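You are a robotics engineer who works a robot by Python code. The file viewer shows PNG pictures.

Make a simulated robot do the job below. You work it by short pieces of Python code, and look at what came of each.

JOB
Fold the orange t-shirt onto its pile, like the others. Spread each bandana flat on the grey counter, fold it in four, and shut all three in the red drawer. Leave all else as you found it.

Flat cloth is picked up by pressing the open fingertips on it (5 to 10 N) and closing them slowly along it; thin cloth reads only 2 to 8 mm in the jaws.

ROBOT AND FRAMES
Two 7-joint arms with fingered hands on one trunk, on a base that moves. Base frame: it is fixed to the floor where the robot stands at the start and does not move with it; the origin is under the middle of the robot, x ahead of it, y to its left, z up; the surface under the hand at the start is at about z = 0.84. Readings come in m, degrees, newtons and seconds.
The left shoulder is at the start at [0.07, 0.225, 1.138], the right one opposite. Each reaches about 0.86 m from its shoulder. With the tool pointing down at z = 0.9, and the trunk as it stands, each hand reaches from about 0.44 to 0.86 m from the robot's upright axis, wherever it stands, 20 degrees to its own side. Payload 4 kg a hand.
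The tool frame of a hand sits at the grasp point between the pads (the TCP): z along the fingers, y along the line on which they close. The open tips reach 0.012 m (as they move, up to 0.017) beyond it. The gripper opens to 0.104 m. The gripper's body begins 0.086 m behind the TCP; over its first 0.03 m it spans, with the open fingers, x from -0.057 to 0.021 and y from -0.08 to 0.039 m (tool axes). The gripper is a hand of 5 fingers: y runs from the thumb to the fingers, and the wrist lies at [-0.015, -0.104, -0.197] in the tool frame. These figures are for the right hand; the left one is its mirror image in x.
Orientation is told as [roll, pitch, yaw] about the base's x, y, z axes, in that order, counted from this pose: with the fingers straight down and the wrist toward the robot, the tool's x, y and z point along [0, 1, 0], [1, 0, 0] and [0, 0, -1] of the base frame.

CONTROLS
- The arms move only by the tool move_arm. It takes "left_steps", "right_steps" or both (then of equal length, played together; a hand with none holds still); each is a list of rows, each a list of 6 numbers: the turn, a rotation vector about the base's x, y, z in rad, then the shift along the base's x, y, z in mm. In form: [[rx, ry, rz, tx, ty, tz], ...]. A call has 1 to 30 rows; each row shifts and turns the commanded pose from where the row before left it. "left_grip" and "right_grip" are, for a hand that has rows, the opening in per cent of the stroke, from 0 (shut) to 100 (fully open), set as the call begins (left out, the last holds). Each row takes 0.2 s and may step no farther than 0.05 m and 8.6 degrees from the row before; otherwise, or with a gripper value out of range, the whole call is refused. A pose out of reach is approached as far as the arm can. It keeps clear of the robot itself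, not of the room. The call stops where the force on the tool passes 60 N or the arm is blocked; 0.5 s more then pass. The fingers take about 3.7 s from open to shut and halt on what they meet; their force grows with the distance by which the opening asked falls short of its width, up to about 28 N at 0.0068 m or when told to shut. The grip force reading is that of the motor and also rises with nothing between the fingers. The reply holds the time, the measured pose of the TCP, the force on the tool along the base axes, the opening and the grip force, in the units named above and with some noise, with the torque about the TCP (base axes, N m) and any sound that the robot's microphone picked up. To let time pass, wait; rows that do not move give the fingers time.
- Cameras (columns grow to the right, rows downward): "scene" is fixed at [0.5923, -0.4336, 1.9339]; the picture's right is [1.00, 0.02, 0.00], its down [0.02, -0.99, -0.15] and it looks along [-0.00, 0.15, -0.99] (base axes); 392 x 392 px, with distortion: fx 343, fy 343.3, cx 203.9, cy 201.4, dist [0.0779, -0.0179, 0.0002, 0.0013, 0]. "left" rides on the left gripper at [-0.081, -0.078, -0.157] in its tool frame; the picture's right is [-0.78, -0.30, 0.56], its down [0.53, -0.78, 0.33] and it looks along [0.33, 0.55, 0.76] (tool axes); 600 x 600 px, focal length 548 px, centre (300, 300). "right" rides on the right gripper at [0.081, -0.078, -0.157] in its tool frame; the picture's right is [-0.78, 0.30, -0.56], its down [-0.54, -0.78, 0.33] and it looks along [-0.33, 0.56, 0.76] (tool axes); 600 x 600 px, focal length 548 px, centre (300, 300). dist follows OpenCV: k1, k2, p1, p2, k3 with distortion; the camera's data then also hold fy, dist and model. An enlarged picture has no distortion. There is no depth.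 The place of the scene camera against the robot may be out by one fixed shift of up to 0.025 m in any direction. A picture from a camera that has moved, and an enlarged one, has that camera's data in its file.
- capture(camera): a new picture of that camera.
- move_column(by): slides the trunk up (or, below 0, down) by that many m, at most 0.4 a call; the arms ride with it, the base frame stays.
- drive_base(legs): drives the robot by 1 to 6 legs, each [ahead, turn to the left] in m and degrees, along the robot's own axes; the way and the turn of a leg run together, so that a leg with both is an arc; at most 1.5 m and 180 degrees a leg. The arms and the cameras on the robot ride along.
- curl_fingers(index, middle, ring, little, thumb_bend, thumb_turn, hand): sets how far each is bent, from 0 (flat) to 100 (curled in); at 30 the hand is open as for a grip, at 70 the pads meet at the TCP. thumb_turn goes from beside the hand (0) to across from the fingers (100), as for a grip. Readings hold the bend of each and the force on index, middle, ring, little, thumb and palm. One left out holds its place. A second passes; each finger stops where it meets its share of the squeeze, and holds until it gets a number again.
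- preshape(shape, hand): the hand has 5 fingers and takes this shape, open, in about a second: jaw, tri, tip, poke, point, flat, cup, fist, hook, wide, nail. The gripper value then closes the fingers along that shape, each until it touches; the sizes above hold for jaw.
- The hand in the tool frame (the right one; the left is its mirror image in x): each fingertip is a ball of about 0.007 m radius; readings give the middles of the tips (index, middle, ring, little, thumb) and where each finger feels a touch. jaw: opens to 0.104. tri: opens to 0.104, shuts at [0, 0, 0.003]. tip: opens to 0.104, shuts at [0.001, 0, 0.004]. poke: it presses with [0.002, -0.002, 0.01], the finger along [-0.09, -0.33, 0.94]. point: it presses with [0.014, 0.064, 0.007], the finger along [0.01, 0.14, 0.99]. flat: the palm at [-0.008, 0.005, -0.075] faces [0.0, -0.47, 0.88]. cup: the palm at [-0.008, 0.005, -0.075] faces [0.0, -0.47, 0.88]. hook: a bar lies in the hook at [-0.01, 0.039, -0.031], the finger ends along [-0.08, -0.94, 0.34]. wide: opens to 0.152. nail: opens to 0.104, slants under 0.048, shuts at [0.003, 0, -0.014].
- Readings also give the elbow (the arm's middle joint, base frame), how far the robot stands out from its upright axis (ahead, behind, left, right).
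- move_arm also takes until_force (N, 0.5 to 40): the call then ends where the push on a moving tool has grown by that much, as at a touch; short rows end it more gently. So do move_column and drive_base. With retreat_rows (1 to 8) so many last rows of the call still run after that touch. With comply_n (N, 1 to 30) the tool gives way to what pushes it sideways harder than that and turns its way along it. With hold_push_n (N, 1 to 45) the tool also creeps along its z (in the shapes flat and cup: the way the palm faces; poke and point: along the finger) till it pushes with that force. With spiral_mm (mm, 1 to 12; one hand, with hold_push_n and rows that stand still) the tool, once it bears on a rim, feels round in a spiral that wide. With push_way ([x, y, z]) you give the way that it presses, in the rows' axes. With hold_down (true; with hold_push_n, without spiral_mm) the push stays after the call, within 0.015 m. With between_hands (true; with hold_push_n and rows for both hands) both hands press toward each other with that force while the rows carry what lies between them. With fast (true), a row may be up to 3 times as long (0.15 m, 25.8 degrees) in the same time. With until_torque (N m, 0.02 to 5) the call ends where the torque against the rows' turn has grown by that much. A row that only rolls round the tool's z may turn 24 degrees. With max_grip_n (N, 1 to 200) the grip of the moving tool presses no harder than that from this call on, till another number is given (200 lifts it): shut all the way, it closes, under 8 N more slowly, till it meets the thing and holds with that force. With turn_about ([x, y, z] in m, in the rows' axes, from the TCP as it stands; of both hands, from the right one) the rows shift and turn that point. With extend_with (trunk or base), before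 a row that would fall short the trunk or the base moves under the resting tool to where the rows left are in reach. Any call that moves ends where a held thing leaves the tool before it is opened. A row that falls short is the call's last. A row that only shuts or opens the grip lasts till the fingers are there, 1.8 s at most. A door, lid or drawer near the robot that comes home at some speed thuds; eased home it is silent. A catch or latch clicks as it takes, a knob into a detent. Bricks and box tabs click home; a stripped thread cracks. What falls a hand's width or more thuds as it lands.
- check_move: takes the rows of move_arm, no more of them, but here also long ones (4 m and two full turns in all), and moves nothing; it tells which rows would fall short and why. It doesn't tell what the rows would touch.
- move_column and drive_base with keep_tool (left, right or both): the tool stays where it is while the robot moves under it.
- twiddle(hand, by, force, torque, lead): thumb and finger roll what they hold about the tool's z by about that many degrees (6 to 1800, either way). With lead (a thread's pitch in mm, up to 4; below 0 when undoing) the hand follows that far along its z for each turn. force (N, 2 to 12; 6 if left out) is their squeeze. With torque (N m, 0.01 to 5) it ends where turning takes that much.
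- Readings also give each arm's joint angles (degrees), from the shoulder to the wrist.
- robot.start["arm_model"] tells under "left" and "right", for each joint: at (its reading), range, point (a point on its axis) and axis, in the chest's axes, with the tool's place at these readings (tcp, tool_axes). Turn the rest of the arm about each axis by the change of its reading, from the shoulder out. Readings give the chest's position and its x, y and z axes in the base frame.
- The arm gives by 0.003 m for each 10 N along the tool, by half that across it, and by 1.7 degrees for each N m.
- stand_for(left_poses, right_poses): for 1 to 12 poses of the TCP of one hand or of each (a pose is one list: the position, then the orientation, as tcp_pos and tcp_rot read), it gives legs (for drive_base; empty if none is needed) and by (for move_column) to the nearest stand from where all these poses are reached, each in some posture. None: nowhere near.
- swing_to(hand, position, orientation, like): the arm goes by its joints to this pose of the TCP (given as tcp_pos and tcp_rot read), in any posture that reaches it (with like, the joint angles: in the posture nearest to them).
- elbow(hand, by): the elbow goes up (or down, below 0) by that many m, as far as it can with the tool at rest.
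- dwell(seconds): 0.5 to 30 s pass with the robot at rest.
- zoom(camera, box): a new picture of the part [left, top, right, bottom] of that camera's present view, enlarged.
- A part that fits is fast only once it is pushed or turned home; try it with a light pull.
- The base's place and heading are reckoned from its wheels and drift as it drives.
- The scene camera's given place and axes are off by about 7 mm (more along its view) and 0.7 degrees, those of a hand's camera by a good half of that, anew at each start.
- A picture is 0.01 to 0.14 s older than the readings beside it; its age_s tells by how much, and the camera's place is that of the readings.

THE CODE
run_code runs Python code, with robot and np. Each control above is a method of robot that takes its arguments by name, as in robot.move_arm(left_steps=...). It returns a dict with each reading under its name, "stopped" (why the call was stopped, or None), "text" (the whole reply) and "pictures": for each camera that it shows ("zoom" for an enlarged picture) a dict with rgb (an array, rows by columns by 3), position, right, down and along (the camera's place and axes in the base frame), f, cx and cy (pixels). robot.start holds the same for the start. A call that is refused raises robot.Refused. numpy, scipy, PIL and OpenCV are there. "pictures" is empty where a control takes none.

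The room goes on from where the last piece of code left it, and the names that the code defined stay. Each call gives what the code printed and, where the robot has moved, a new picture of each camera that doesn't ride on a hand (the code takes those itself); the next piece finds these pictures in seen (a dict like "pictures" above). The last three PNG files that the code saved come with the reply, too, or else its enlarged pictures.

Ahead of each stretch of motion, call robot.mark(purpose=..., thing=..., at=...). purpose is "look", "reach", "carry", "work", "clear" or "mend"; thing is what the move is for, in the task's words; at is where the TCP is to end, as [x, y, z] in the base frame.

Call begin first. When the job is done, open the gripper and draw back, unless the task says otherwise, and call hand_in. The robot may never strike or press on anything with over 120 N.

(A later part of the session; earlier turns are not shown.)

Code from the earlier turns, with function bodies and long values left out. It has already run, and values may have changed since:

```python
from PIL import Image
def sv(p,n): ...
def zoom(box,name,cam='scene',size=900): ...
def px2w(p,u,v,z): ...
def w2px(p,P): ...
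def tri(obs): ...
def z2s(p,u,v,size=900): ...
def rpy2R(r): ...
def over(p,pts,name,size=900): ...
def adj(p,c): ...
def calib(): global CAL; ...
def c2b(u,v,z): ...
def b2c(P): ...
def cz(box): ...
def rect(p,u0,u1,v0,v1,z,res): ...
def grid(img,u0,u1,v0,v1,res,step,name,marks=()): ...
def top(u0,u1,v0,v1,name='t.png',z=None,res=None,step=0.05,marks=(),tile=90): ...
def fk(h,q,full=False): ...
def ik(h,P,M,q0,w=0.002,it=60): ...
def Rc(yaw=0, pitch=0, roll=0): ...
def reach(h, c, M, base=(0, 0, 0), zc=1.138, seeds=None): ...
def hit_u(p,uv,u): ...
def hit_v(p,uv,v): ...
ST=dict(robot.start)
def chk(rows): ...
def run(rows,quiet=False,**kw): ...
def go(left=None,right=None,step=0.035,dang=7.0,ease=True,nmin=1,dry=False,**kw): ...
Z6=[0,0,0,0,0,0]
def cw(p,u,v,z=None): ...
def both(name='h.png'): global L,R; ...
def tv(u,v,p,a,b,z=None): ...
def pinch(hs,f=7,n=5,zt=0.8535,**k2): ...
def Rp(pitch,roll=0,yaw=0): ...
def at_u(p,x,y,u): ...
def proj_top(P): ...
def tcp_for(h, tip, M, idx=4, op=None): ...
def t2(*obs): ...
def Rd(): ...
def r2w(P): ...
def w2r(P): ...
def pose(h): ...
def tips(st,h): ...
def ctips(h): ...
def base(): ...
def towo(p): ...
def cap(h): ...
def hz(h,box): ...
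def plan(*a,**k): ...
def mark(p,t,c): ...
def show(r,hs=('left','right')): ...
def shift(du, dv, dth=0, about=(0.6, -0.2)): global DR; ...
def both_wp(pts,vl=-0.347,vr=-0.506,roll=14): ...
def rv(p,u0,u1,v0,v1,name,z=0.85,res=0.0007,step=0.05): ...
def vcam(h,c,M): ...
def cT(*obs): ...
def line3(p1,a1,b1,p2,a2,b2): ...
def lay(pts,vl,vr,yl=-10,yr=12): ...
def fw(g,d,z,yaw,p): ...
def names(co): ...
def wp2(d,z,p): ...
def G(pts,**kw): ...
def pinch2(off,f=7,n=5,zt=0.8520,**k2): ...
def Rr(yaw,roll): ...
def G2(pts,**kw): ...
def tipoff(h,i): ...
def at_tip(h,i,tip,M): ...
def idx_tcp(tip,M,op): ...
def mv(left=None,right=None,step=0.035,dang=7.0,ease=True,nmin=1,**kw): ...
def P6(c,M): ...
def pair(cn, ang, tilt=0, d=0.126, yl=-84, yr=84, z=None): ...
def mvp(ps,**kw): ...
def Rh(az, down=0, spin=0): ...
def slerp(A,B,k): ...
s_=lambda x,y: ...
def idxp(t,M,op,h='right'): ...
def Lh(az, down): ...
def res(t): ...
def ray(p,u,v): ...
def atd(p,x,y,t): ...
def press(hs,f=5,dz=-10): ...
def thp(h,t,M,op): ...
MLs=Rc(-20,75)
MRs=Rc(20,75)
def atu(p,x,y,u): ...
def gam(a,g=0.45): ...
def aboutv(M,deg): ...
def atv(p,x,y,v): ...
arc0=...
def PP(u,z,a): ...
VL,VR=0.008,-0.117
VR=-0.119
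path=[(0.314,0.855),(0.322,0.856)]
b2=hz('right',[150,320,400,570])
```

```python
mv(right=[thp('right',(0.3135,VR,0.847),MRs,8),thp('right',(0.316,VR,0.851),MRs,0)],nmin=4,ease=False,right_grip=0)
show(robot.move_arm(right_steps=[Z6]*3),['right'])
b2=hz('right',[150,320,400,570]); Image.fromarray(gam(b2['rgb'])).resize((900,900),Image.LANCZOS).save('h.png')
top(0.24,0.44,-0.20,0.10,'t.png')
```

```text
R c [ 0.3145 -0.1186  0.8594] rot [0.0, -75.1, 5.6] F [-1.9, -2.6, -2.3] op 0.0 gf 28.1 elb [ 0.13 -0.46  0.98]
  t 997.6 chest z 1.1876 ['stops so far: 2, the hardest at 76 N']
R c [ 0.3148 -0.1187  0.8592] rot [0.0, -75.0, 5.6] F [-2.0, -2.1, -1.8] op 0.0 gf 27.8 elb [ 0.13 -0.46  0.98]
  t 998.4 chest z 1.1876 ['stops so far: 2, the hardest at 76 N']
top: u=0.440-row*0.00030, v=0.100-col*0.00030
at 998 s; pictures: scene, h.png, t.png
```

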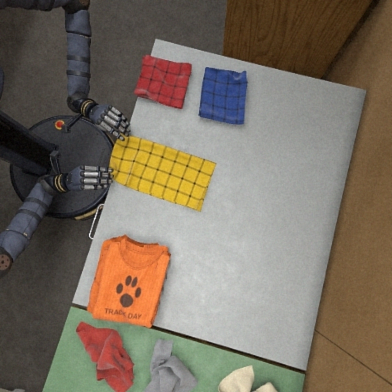

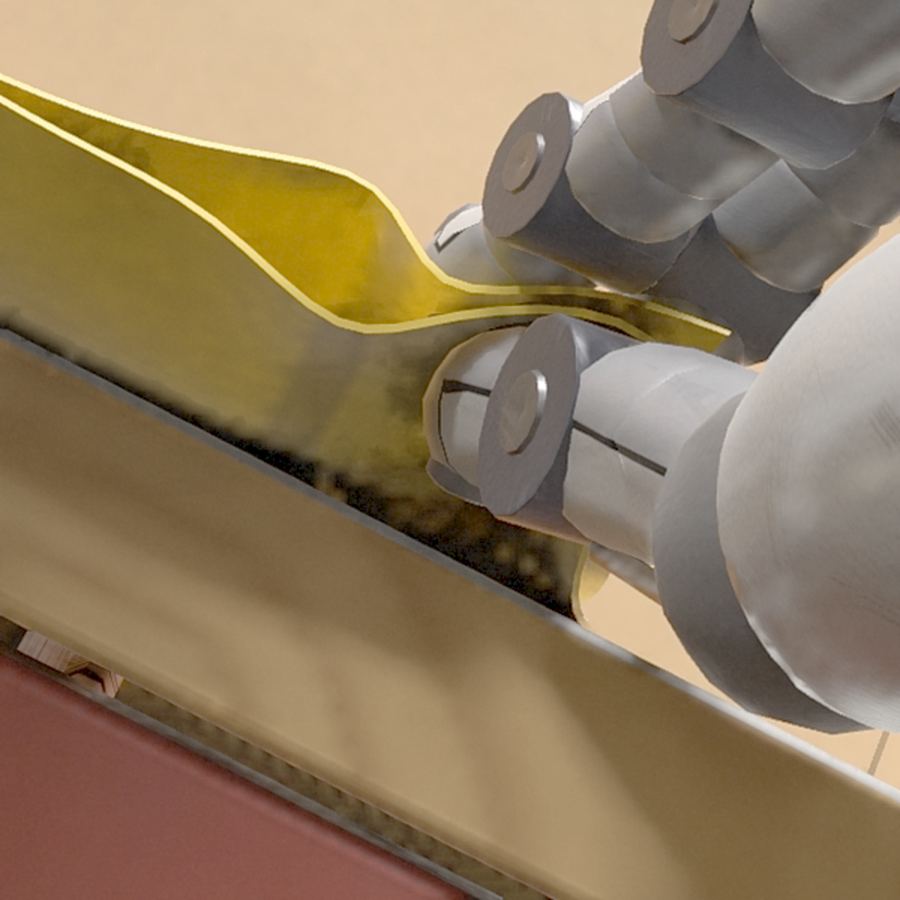

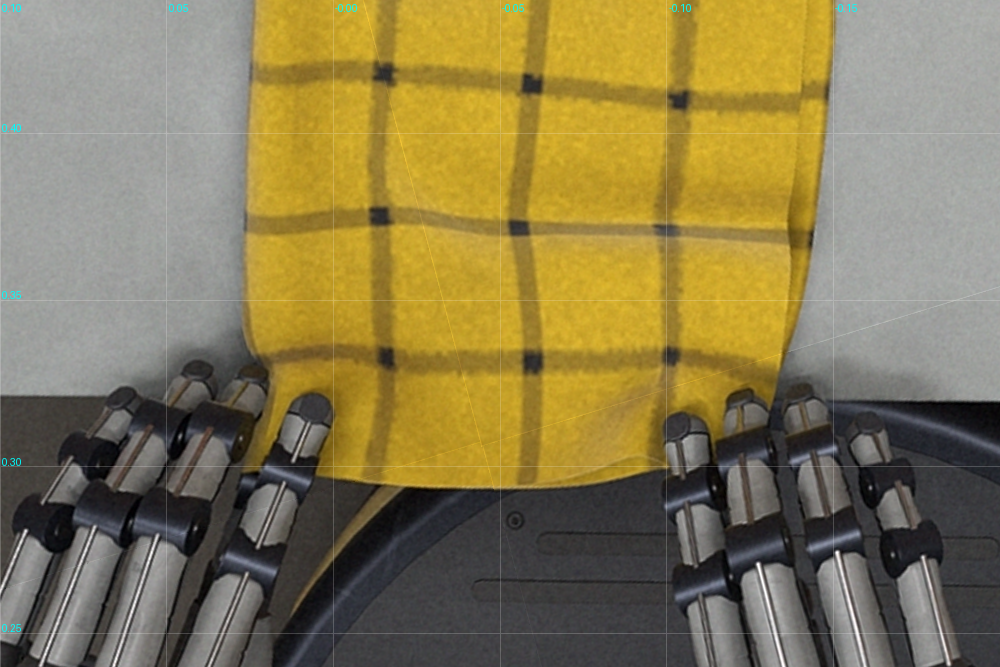

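```python
def arcw(u0,u1,v0,v1,M):
    out=[]
    for u,z,a in arc0:
        k=(u-0.322)/(0.619-0.322)
        out.append(((u0+(u1-u0)*k,v0+(v1-v0)*k,0.867+(z-0.866)*0.92),aboutv(M,a)))
    return out
wl=arcw(0.322,0.600,0.008,-0.013,MLs); wr=arcw(0.315,0.591,-0.119,-0.140,MRs)
mark('work','yellow bandana',wl[-1][0])
mv(left=wl,right=wr,step=0.018,dang=5)
both('h.png')
top(0.38,0.73,-0.25,0.10,'t.png',marks=[tuple(ctips(h)[i]) for h in('left','right') for i in (0,)])
```

```text
L c [ 0.5996 -0.0132  0.8692] rot [-20.7, 14.1, -19.8] F [1.0, 1.0, 0.6] op 0.0 gf 27.6 elb [0.27 0.2  1.1 ]
R c [ 0.5912 -0.1397  0.8685] rot [21.0, 14.3, -8.5] F [0.9, 0.3, -2.6] op 0.0 gf 28.1 elb [ 0.26 -0.35  1.13]
  t 1003.9 chest z 1.1877 ['stops so far: 2, the hardest at 76 N']
top: u=0.730-row*0.00035, v=0.100-col*0.00035
at 1005 s; pictures: scene, h.png, t.png
```

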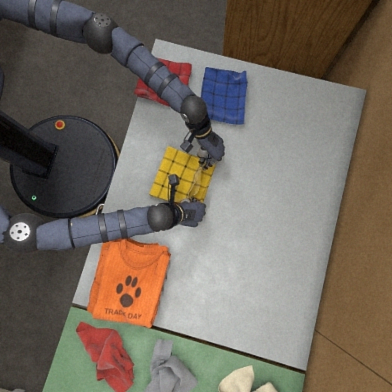

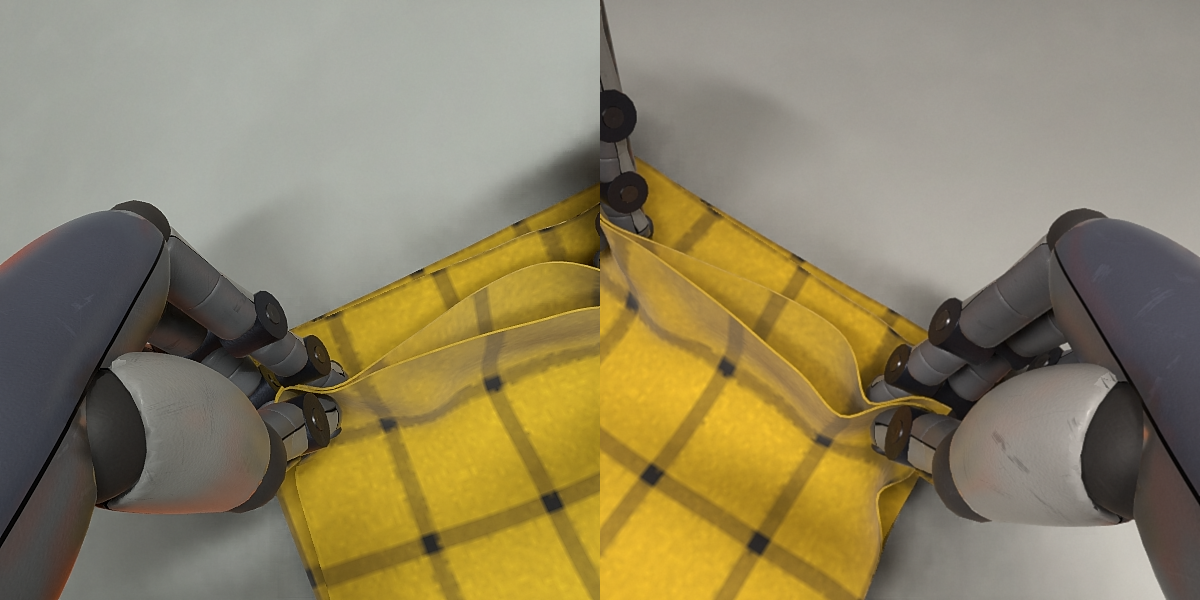

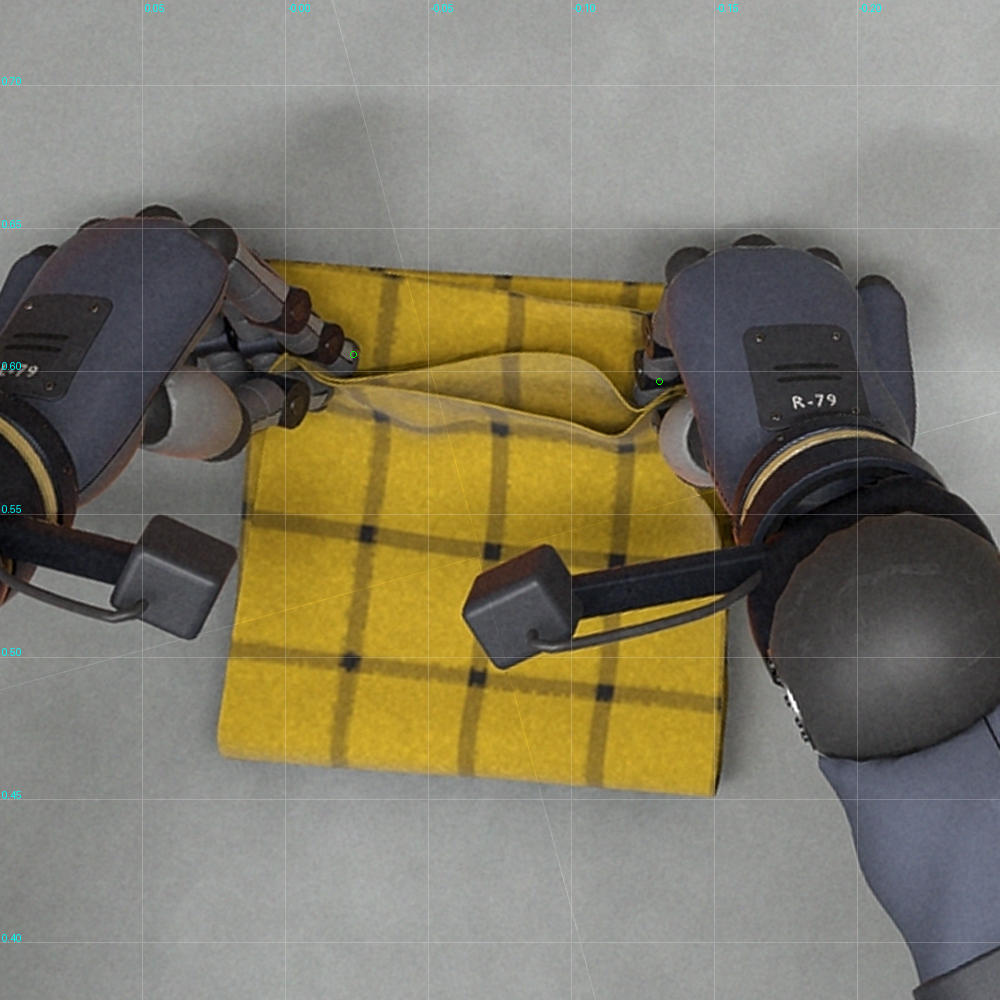

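```python
def PP(du,z,a): return [((0.606+du,-0.014-du*0.07,z),aboutv(MLs,a))],[((0.597+du,-0.141-du*0.07,z),aboutv(MRs,a))]
l,r_=PP(0,0.867,90); mv(left=l,right=r_,nmin=2,ease=False)
l,r_=PP(0.022,0.870,88); mark('clear','yellow bandana',l[0][0]); mv(left=l,right=r_,nmin=8,ease=False,left_grip=42,right_grip=42)
l,r_=PP(0.028,0.897,83); l2,r2=PP(0.018,0.935,76)
mv(left=l+l2,right=r_+r2,step=0.018)
both('h.png')
top(0.38,0.73,-0.25,0.10,'t.png')
```

```text
L c [ 0.6062 -0.0131  0.8668] rot [-20.6, 14.0, -19.7] F [1.0, 0.9, 0.9] op 0.0 gf 27.9 elb [0.27 0.18 1.1 ]
R c [ 0.5973 -0.1412  0.8667] rot [20.4, 14.1, -9.2] F [-0.1, -0.8, -1.5] op 0.0 gf 27.9 elb [ 0.27 -0.34  1.13]
  t 1005.7 chest z 1.1877 ['stops so far: 2, the hardest at 76 N']
L c [ 0.6268 -0.0161  0.8695] rot [-20.4, 12.1, -19.2] F [1.5, 0.8, 0.3] op 0.0444 gf 0.0 elb [0.27 0.13 1.12]
R c [ 0.6184 -0.1413  0.8701] rot [20.8, 12.2, -9.1] F [1.2, -1.0, -0.2] op 0.0439 gf 0.0 elb [ 0.27 -0.32  1.13]
  t 1007.9 chest z 1.1877 ['stops so far: 2, the hardest at 76 N']
L c [ 0.6256 -0.0157  0.9353] rot [-19.4, -0.1, -19.3] F [1.9, 0.4, -0.9] op 0.0444 gf 0.1 elb [0.27 0.24 1.12]
R c [ 0.6154 -0.1439  0.9348] rot [19.4, 0.0, -9.5] F [-0.1, -0.8, 0.4] op 0.0439 gf 0.1 elb [ 0.26 -0.39  1.18]
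  t 1009.6 chest z 1.1876 ['stops so far: 2, the hardest at 76 N']
top: u=0.730-row*0.00035, v=0.100-col*0.00035
at 1010 s; pictures: scene, h.png, t.png
```

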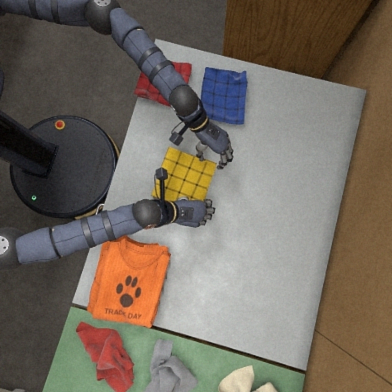

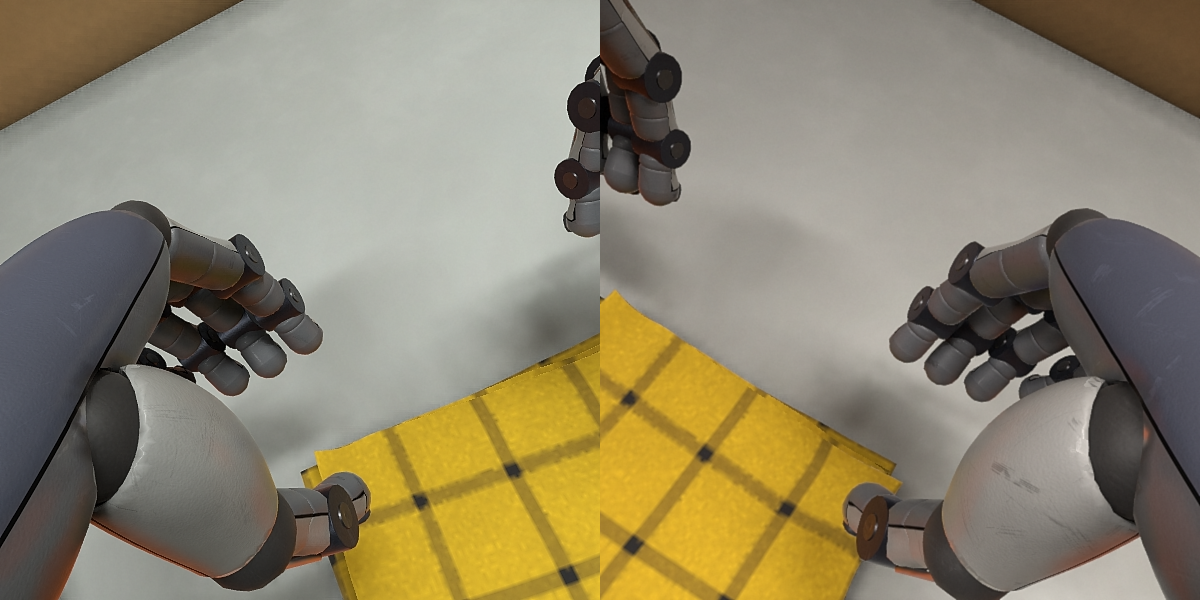

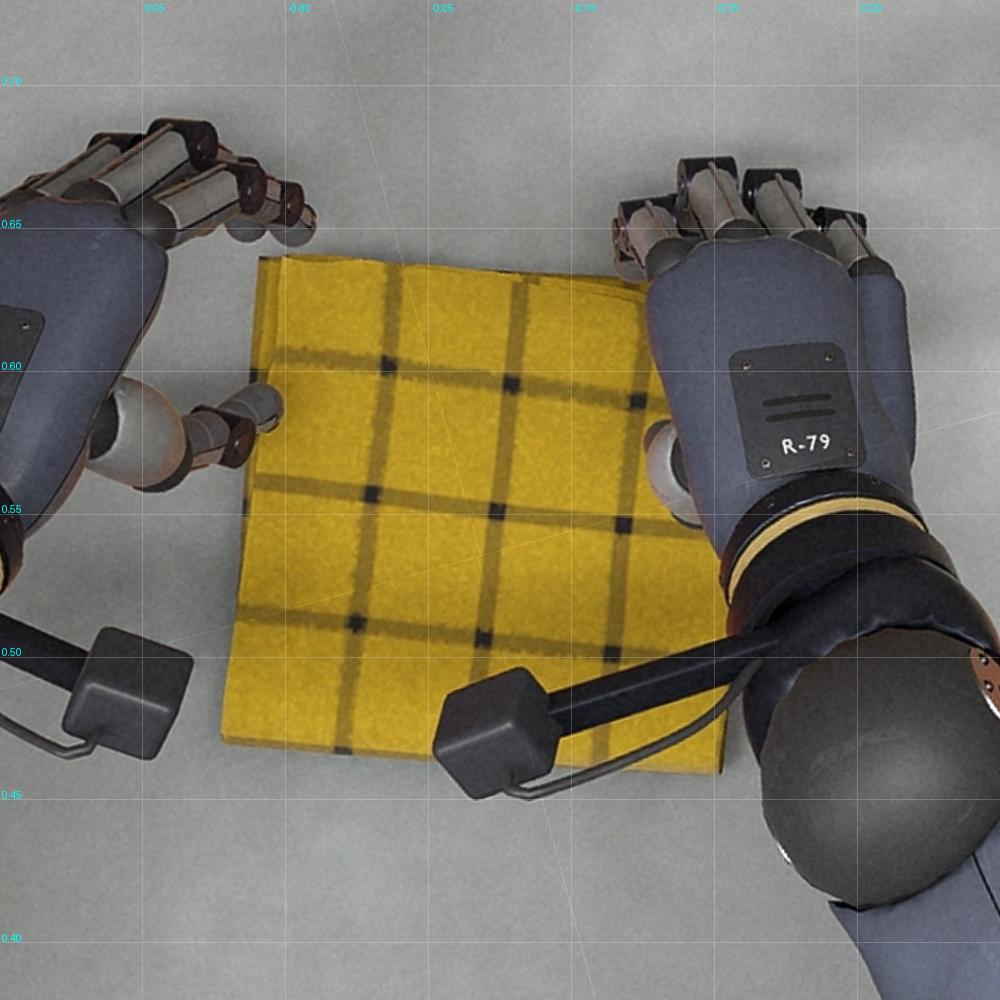

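```python
wl=[((0.615,0.10,0.94),Rc(5,1,-8)),((0.604,0.21,0.905),Rc(34,1)),((0.603,0.226,0.872),Rc(38,1))]
wr=[((0.595,-0.11,0.925),Rc(8,1,10)),((0.566,-0.068,0.895),Rc(12,1)),((0.560,-0.063,0.872),Rc(12,1))]
go(left=wl,right=wr,dry=True)
mark('reach','blue and yellow bandanas',wl[-1][0])
mv(left=wl,right=wr,step=0.028,dang=6,left_grip=80,right_grip=80)
print(ctips('left'),ctips('right'))
top(0.28,0.78,-0.20,0.38,'t.png',marks=[tuple(t) for h in ('left','right') for t in ctips(h)])
both('h.png')
```

```text
11 rows every row is in reach
left fingertips at the last pose, as now bent (base frame): [[0.679, 0.077, 0.868], [0.673, 0.093, 0.868], [0.666, 0.107, 0.872], [0.663, 0.122, 0.884], [0.623, 0.059, 0.868]]
right fingertips at the last pose, as now bent (base frame): [[0.567, -0.193, 0.869], [0.566, -0.21, 0.869], [0.565, -0.227, 0.873], [0.567, -0.242, 0.885], [0.507, -0.197, 0.869]]
L c [0.603  0.2269 0.8723] rot [0.1, -0.7, 23.7] F [1.1, 0.2, 1.0] op 0.0821 gf 0.1 elb [0.24 0.32 1.12]
R c [ 0.5604 -0.0619  0.872 ] rot [0.0, -1.0, -2.2] F [-0.8, -0.4, -1.7] op 0.0818 gf 0.0 elb [ 0.27 -0.32  1.18]
  t 1012.7 chest z 1.1879 ['stops so far: 2, the hardest at 76 N']
[[0.6444 0.2517 0.8692]
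 [0.6341 0.265  0.8687]
 [0.6255 0.2779 0.8715]
 [0.6156 0.2916 0.8875]
 [0.5638 0.1964 0.8684]] [[ 0.6053 -0.0464  0.8681]
 [ 0.6095 -0.0622  0.869 ]
 [ 0.6141 -0.0788  0.8727]
 [ 0.6177 -0.0934  0.888 ]
 [ 0.5123 -0.0721  0.868 ]]
top: u=0.780-row*0.00058, v=0.380-col*0.00058
at 1013 s; pictures: scene, t.png, h.png
```

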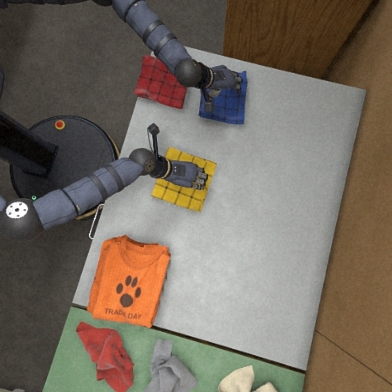

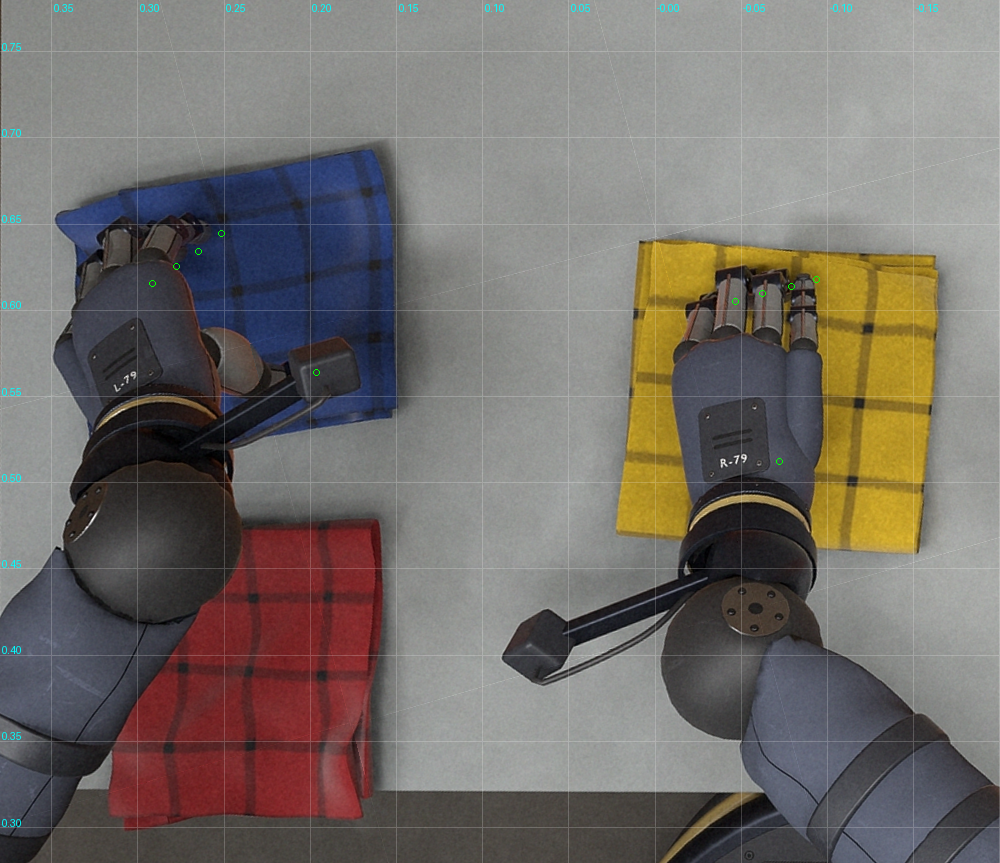

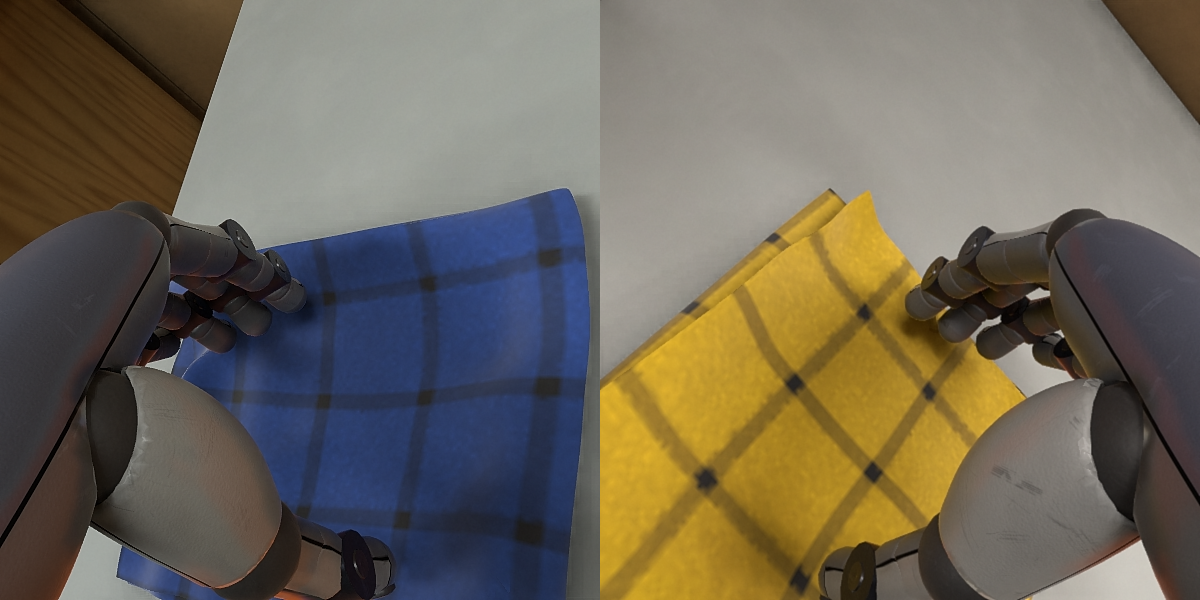

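```python
press(['left','right'],6.5,dz=-14)
zl=pose('left')[0][2]; zr=pose('right')[0][2]
wl=[((0.617,0.16,zl),Rc(15,1)),((0.605,0.085,zl),Rc(-20,1)),((0.54,0.048,zl),Rc(-52,1)),((0.47,0.044,zl),Rc(-57,1)),((0.402,0.044,zl),Rc(-57,1))]
wr=[((0.525,-0.105,zr),Rc(13,1)),((0.49,-0.145,zr),Rc(14,1)),((0.462,-0.168,zr),Rc(16,1)),((0.442,-0.176,zr),Rc(16,1)),((0.424,-0.177,zr),Rc(16,1))]
go(left=wl,right=wr,step=0.014,dang=4.5,dry=True)
mark('carry','blue and yellow bandanas',wl[-1][0])
mv(left=wl,right=wr,step=0.014,dang=4.5,hold_push_n=6,push_way=[0,0,-1])
top(0.26,0.62,-0.33,0.38,'t.png',marks=[tuple(t) for h in ('left','right') for t in ctips(h)])
both('h.png')
```

```text
L c [0.6023 0.2259 0.8533] rot [-0.1, -0.5, 23.6] F [2.8, 0.6, 6.0] op 0.0821 gf 0.0 elb [0.24 0.31 1.11]
R c [ 0.56   -0.0615  0.8528] rot [0.0, -1.1, -2.3] F [0.1, -1.2, 6.9] op 0.0833 gf 0.0 elb [ 0.27 -0.32  1.17]
  t 1014.2 chest z 1.188 ['stops so far: 2, the hardest at 76 N']
32 rows every row is in reach
left fingertips at the last pose, as now bent (base frame): [[0.421, -0.103, 0.846], [0.437, -0.099, 0.846], [0.453, -0.094, 0.849], [0.468, -0.089, 0.865], [0.395, -0.009, 0.845]]
right fingertips at the last pose, as now bent (base frame): [[0.425, -0.269, 0.844], [0.425, -0.286, 0.844], [0.427, -0.303, 0.848], [0.428, -0.318, 0.863], [0.327, -0.278, 0.844]]
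L c [0.4031 0.0439 0.8542] rot [0.4, -1.2, -71.4] F [3.0, -0.1, 6.6] op 0.0852 gf 0.0 elb [0.17 0.39 1.08]
R c [ 0.4247 -0.178   0.8531] rot [-0.2, -1.0, 1.6] F [0.7, -2.1, 5.0] op 0.0835 gf 0.1 elb [ 0.21 -0.48  1.18]
  t 1021.6 chest z 1.1879 ['stops so far: 2, the hardest at 76 N']
top: u=0.620-row*0.00071, v=0.380-col*0.00071
at 1022 s; pictures: scene, t.png, h.png
```

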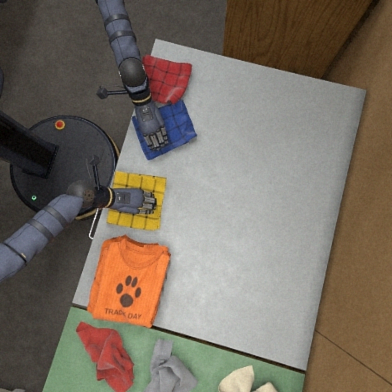

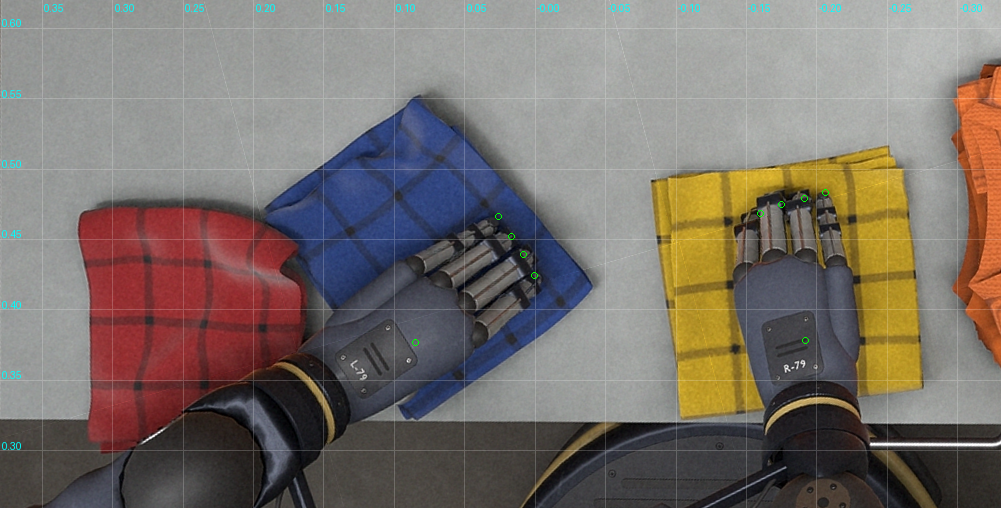

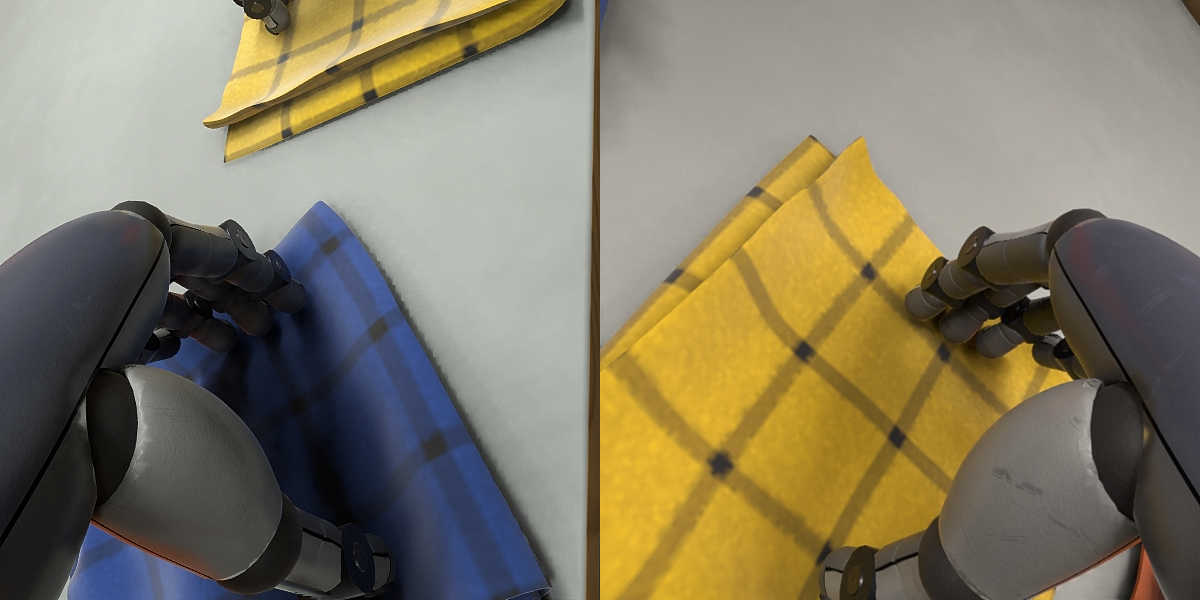

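```python
print(ST['left_finger forces'],ST['right_finger forces'],ST['left_wrist_torque'],ST['right_wrist_torque'])
print(ctips('left'),ctips('right'))
top(0.28,0.60,-0.06,0.34,'t.png',marks=[tuple(t) for h in ('left',) for t in ctips(h)])
```

```text
[0.1, 0.0, 0.0, 0.1, 0.1, 0.1] [0.0, 0.0, 0.0, 0.0, 0.1, 0.0] [0.73, 0.27, -0.15] [0.5, 0.07, 0.09]
[[4.242e-01 6.000e-04 8.515e-01]
 [4.394e-01 8.100e-03 8.519e-01]
 [4.520e-01 1.700e-02 8.540e-01]
 [4.663e-01 2.580e-02 8.700e-01]
 [3.768e-01 8.490e-02 8.491e-01]] [[ 0.4684 -0.1596  0.8492]
 [ 0.4751 -0.1748  0.85  ]
 [ 0.4794 -0.1914  0.8539]
 [ 0.4835 -0.2058  0.8689]
 [ 0.3779 -0.1916  0.8487]]
top: u=0.600-row*0.00040, v=0.340-col*0.00040
at 1022 s; pictures: t.png
```

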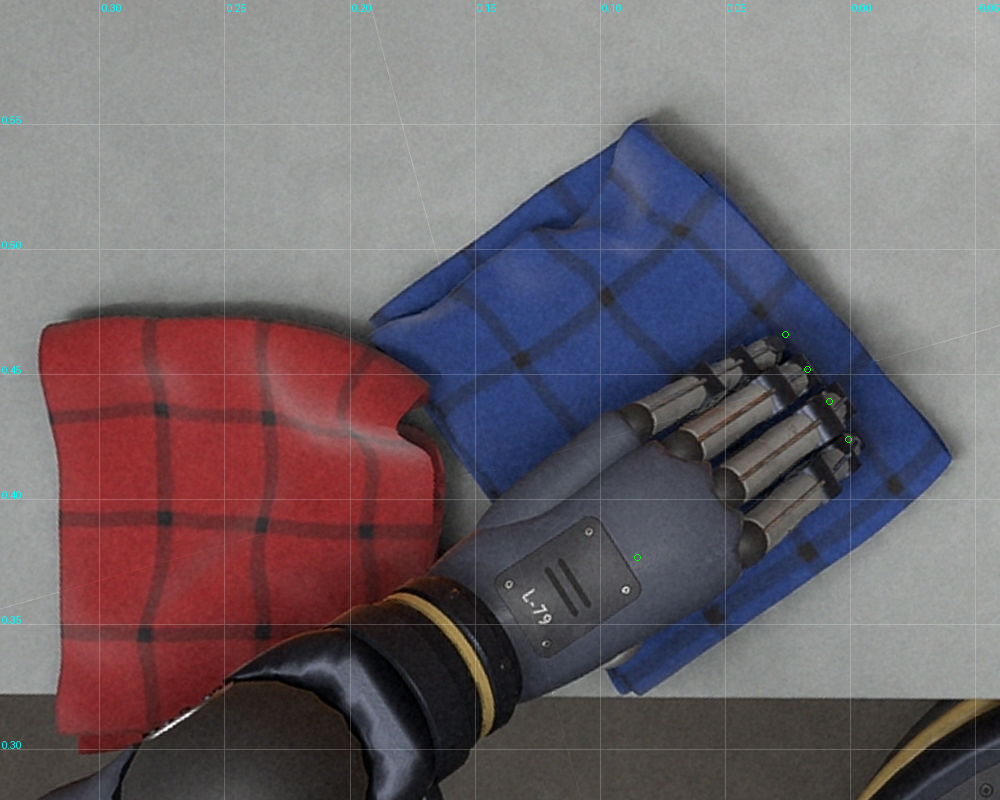

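```python
pl,Ml=pose('left'); pr,Mr=pose('right')
mark('mend','blue bandana',(0.39,0.04,0.853))
mv(left=[((pl[0],pl[1],pl[2]-0.001),Rc(-57,-1.2))],right=[(tuple(pr),Mr)],nmin=3,ease=False,hold_push_n=6.5,push_way=[0,0,-1])
print(ctips('left'))
zl=pose('left')[0][2]; zr=pose('right')[0][2]
wl=[((0.410,0.034,zl),Rc(-69,-1.2)),((0.406,0.034,zl),Rc(-82,-1.2)),((0.392,0.036,zl),Rc(-93,-1.2))]
wr=[((0.421,-0.178,zr),Rc(13.5,0.6)),((0.418,-0.178,zr),Rc(11.5,0.6)),((0.415,-0.178,zr),Rc(9.5,0.6))]
mv(left=wl,right=wr,step=0.010,dang=3.5,hold_push_n=6.5,push_way=[0,0,-1])
print(ctips('left'))
top(0.26,0.62,-0.33,0.38,'t.png',marks=[tuple(t) for h in ('left','right') for t in ctips(h)])
both('h.png')
```

```text
L c [0.4027 0.0435 0.8531] rot [0.0, 0.3, -71.2] F [2.0, 0.4, 6.0] op 0.0809 gf 0.1 elb [0.18 0.39 1.08]
R c [ 0.4243 -0.1778  0.8529] rot [-0.2, -0.9, 1.5] F [0.5, -2.1, 7.3] op 0.084 gf 0.2 elb [ 0.21 -0.48  1.18]
  t 1022.9 chest z 1.1879 ['stops so far: 2, the hardest at 76 N']
[[4.239e-01 3.000e-04 8.491e-01]
 [4.391e-01 7.900e-03 8.494e-01]
 [4.516e-01 1.680e-02 8.514e-01]
 [4.663e-01 2.530e-02 8.673e-01]
 [3.745e-01 8.460e-02 8.504e-01]]
L c [0.3925 0.0353 0.8544] rot [0.2, 1.4, -107.1] F [3.0, 0.8, 6.1] op 0.085 gf 0.1 elb [0.2  0.36 1.08]
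R c [ 0.4163 -0.1778  0.8528] rot [-0.1, -1.1, -4.3] F [0.8, -2.3, 5.2] op 0.0823 gf 0.0 elb [ 0.21 -0.48  1.18]
  t 1026.1 chest z 1.1879 ['stops so far: 2, the hardest at 76 N']
[[ 0.3843 -0.012   0.8495]
 [ 0.4011 -0.0147  0.8498]
 [ 0.4165 -0.0149  0.8519]
 [ 0.4333 -0.017   0.8678]
 [ 0.3945  0.0845  0.8521]]
top: u=0.620-row*0.00071, v=0.380-col*0.00071
at 1026 s; pictures: scene, t.png, h.png
```

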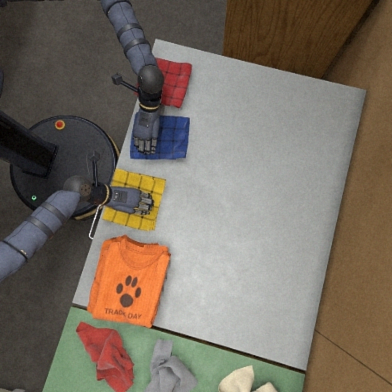

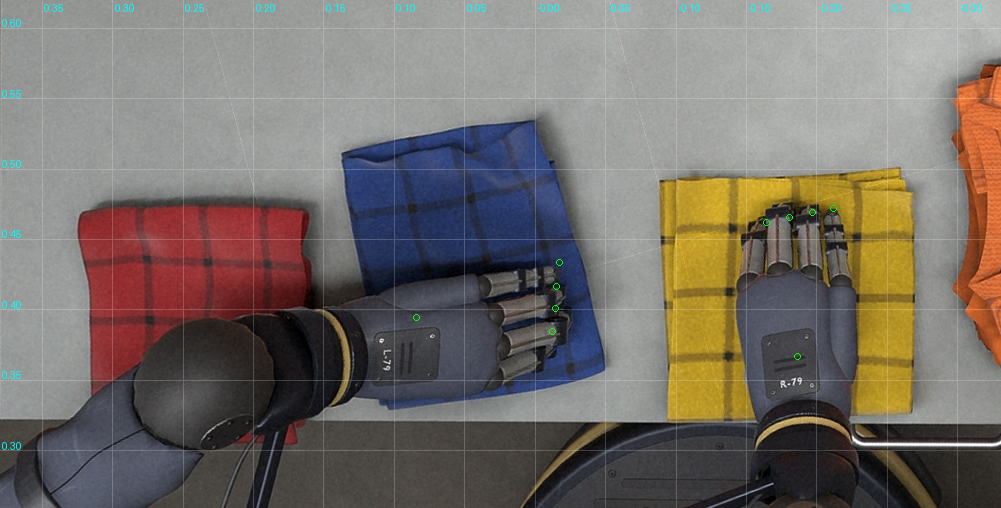

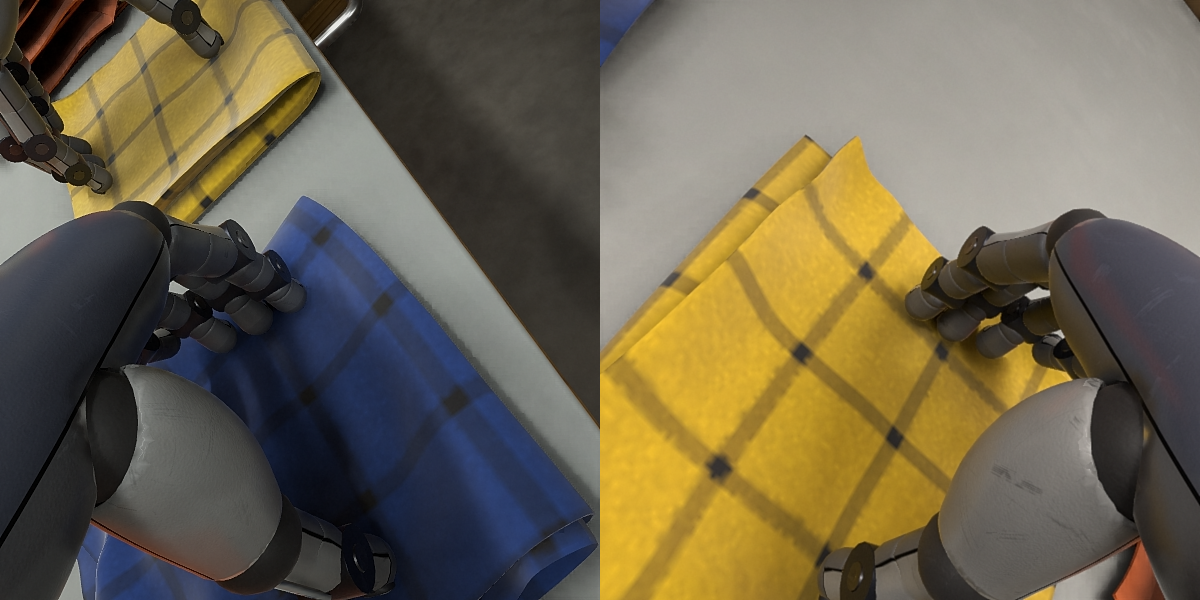

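```python
zl=pose('left')[0][2]-0.0005; zr=pose('right')[0][2]
wl=[((0.385,0.037,zl),Rc(-99,-0.3)),((0.366,0.039,zl),Rc(-103,-0.3)),((0.342,0.040,zl),Rc(-103,-0.3))]
wr=[((0.408,-0.178,zr),Rc(8.5,0.6)),((0.397,-0.178,zr),Rc(8,0.6)),((0.384,-0.178,zr),Rc(8,0.6))]
mark('carry','blue and yellow bandanas',wl[-1][0])
mv(left=wl,right=wr,step=0.008,dang=3,hold_push_n=6.5,push_way=[0,0,-1])
print(ctips('left'))
top(0.26,0.62,-0.33,0.38,'t.png',marks=[tuple(t) for h in ('left','right') for t in ctips(h)])
both('h.png')
```

```text
L c [0.341  0.0408 0.8533] rot [0.0, 0.5, -117.3] F [2.7, -0.3, 6.2] op 0.0835 gf 0.0 elb [0.18 0.38 1.07]
R c [ 0.3841 -0.1781  0.8525] rot [-0.2, -0.7, -6.6] F [1.5, -2.5, 6.2] op 0.0821 gf 0.1 elb [ 0.2  -0.48  1.17]
  t 1028.6 chest z 1.1879 ['stops so far: 2, the hardest at 76 N']
[[ 0.3245 -0.0044  0.8492]
 [ 0.341  -0.0093  0.8504]
 [ 0.3557 -0.013   0.8515]
 [ 0.3719 -0.0177  0.8674]
 [ 0.3518  0.0892  0.8502]]
top: u=0.620-row*0.00071, v=0.380-col*0.00071
at 1029 s; pictures: scene, t.png, h.png
```

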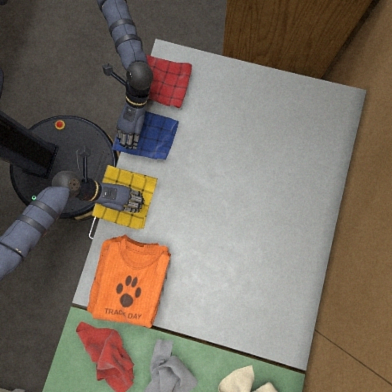

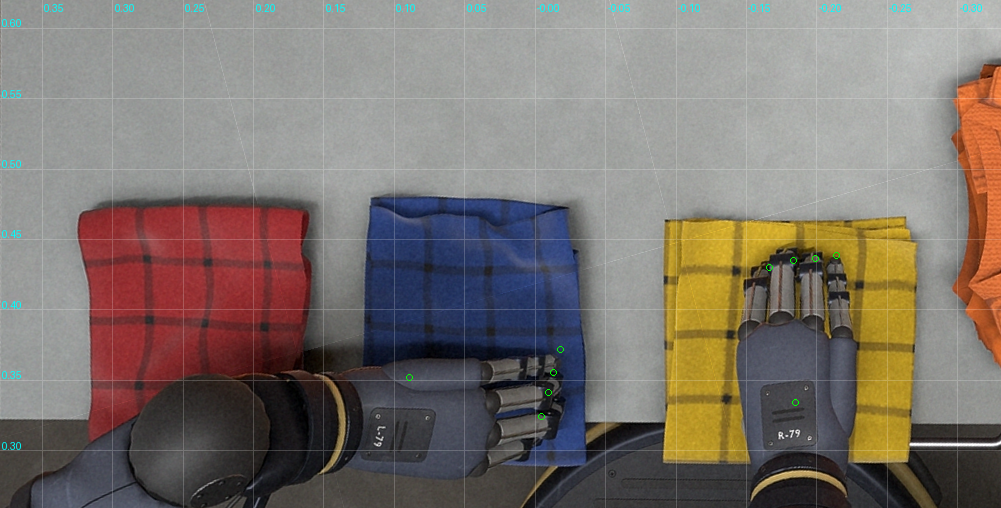

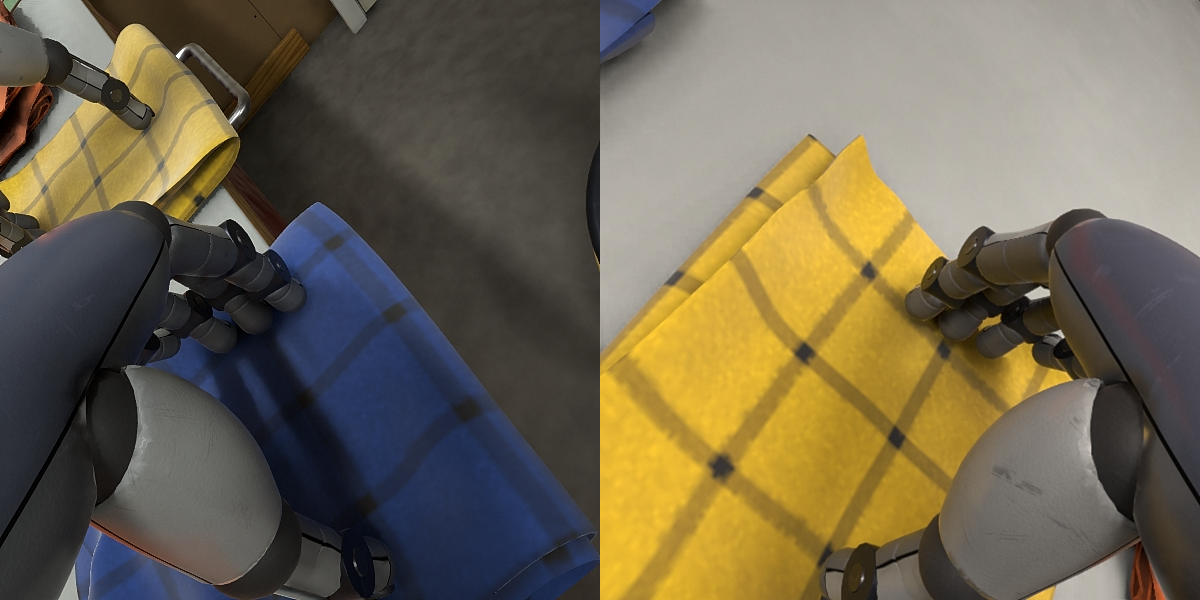

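```python
def RR(h,c,M,b,zc): 
    e,q,el=reach(h,c,M,b,zc); return '%s e%.3f q%s el%s'%(h[0],e,q.astype(int).tolist(),el.tolist())
print('handle start',RR('right',(0.292,-0.282,0.767),Rc(0,68),base(),1.19))
for bu in (-0.22,-0.28):
  for zc in (1.19,1.26):
    b=(bu,-0.05,0); print('--- base',bu,zc)
    print('handle end',RR('right',(-0.01,-0.282,0.767),Rc(0,68),b,zc),'|',RR('right',(-0.01,-0.282,0.767),Rc(0,45),b,zc))
    for nm,vl,vr in (('yellow',-0.113,-0.244),('red',0.298,0.184)):
        print(nm,RR('left',*thp('left',(0.31,vl,0.82),Rc(-20,55),40),b,zc),'|',RR('right',*thp('right',(0.31,vr,0.82),Rc(20,55),40),b,zc))
    for nm,vl,vr in (('lay L',-0.135,-0.26),('lay R',-0.335,-0.445)):
        print(nm,RR('left',(0.14,vl,0.765),Rc(-20,25),b,zc),'|',RR('right',(0.14,vr,0.765),Rc(20,25),b,zc))
```

```text
handle start r e0.000 q[38, 44, -122, 95, -75, -106, 136] el[0.09, -0.49, 0.99]
--- base -0.22 1.19
handle end r e0.000 q[-1, 49, -102, 97, 75, 113, -52] el[-0.16, -0.51, 0.96] | r e0.000 q[-63, -21, 19, 118, -44, 42, 41] el[-0.42, -0.16, 1.03]
yellow l e0.000 q[-6, -12, -25, 95, -68, -4, 55] el[-0.16, 0.1, 0.87] | r e0.000 q[-10, 24, -11, 105, -51, 5, 72] el[-0.18, -0.41, 0.89]
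red l e0.000 q[20, 70, -63, 94, 75, 41, -10] el[-0.1, 0.48, 1.07] | r e0.000 q[16, -18, -54, 66, -92, -36, 94] el[-0.05, -0.16, 0.9]
lay L l e0.000 q[3, 13, -69, 111, -43, -62, 60] el[-0.13, 0.23, 0.86] | r e0.000 q[13, 71, -78, 127, -50, -44, 104] el[-0.12, -0.58, 1.07]
lay R l e0.000 q[12, -20, -78, 73, -49, -66, 70] el[-0.08, 0.04, 0.89] | r e0.000 q[79, 90, -145, 110, 87, 34, -19] el[-0.14, -0.6, 1.17]
--- base -0.22 1.26
handle end r e0.000 q[-4, 40, -99, 78, 79, 113, -42] el[-0.17, -0.47, 0.99] | r e0.000 q[20, 44, -131, 102, -74, -113, 133] el[-0.08, -0.5, 1.02]
yellow l e0.000 q[-7, -21, -11, 81, -45, 15, 23] el[-0.17, 0.05, 0.95] | r e0.000 q[-9, 16, -7, 92, -34, 17, 48] el[-0.18, -0.36, 0.94]
red l e0.000 q[13, 59, -57, 80, 61, 43, -2] el[-0.1, 0.45, 1.08] | r e0.000 q[18, -21, -54, 47, -110, -40, 118] el[-0.05, -0.14, 0.98]
lay L l e0.000 q[-6, 9, -60, 98, -53, -46, 64] el[-0.17, 0.21, 0.93] | r e0.000 q[1, 61, -67, 113, -61, -38, 109] el[-0.14, -0.56, 1.08]
lay R l e0.000 q[14, -21, -82, 58, -51, -60, 85] el[-0.07, 0.04, 0.97] | r e0.000 q[64, 73, -145, 97, 94, 51, -17] el[-0.06, -0.59, 1.2]
--- base -0.28 1.19
handle end r e0.000 q[-46, -19, 23, 99, -31, 62, 28] el[-0.42, -0.17, 0.96] | r e0.000 q[37, 50, -139, 119, -70, -112, 127] el[-0.09, -0.52, 1.0]
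yellow l e0.000 q[4, -14, -21, 84, -56, -2, 44] el[-0.17, 0.09, 0.87] | r e0.000 q[3, 27, -18, 95, -6, 3, 32] el[-0.18, -0.42, 0.89]
red l e0.000 q[8, 53, -31, 84, 37, 23, 16] el[-0.16, 0.43, 0.99] | r e0.000 q[25, -21, -50, 53, -95, -33, 103] el[-0.07, -0.14, 0.92]
lay L l e0.000 q[8, 10, -63, 106, -36, -57, 55] el[-0.16, 0.22, 0.87] | r e0.000 q[-3, 61, -47, 121, -31, -31, 81] el[-0.2, -0.56, 1.02]
lay R l e0.000 q[19, -21, -74, 67, -43, -61, 70] el[-0.11, 0.04, 0.91] | r e0.000 q[83, 82, -145, 104, -87, -32, 163] el[-0.16, -0.6, 1.17]
--- base -0.28 1.26
handle end r e0.000 q[9, 39, -109, 80, 89, 113, -41] el[-0.17, -0.47, 1.0] | r e0.000 q[31, 43, -136, 103, -65, -111, 136] el[-0.09, -0.49, 1.04]
yellow l e0.000 q[4, -21, -8, 70, -42, 15, 21] el[-0.17, 0.05, 0.96] | r e0.000 q[3, 22, -19, 81, -2, 15, 24] el[-0.17, -0.39, 0.95]
red l e0.000 q[15, 49, -43, 69, 38, 34, 14] el[-0.14, 0.41, 1.04] | r e0.018 q[37, -21, -78, 31, -84, -47, 127] el[-0.03, -0.14, 1.02]
lay L l e0.000 q[0, 6, -55, 93, -46, -42, 58] el[-0.2, 0.19, 0.93] | r e0.000 q[-12, 47, -36, 108, -37, -20, 75] el[-0.24, -0.51, 1.03]
lay R l e0.023 q[19, -21, -76, 53, -50, -54, 83] el[-0.11, 0.04, 0.98] | r e0.000 q[-12, 69, -38, 92, 61, 18, -2] el[-0.22, -0.58, 1.13]
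at 1029 s; pictures: none, as the robot has not moved
```

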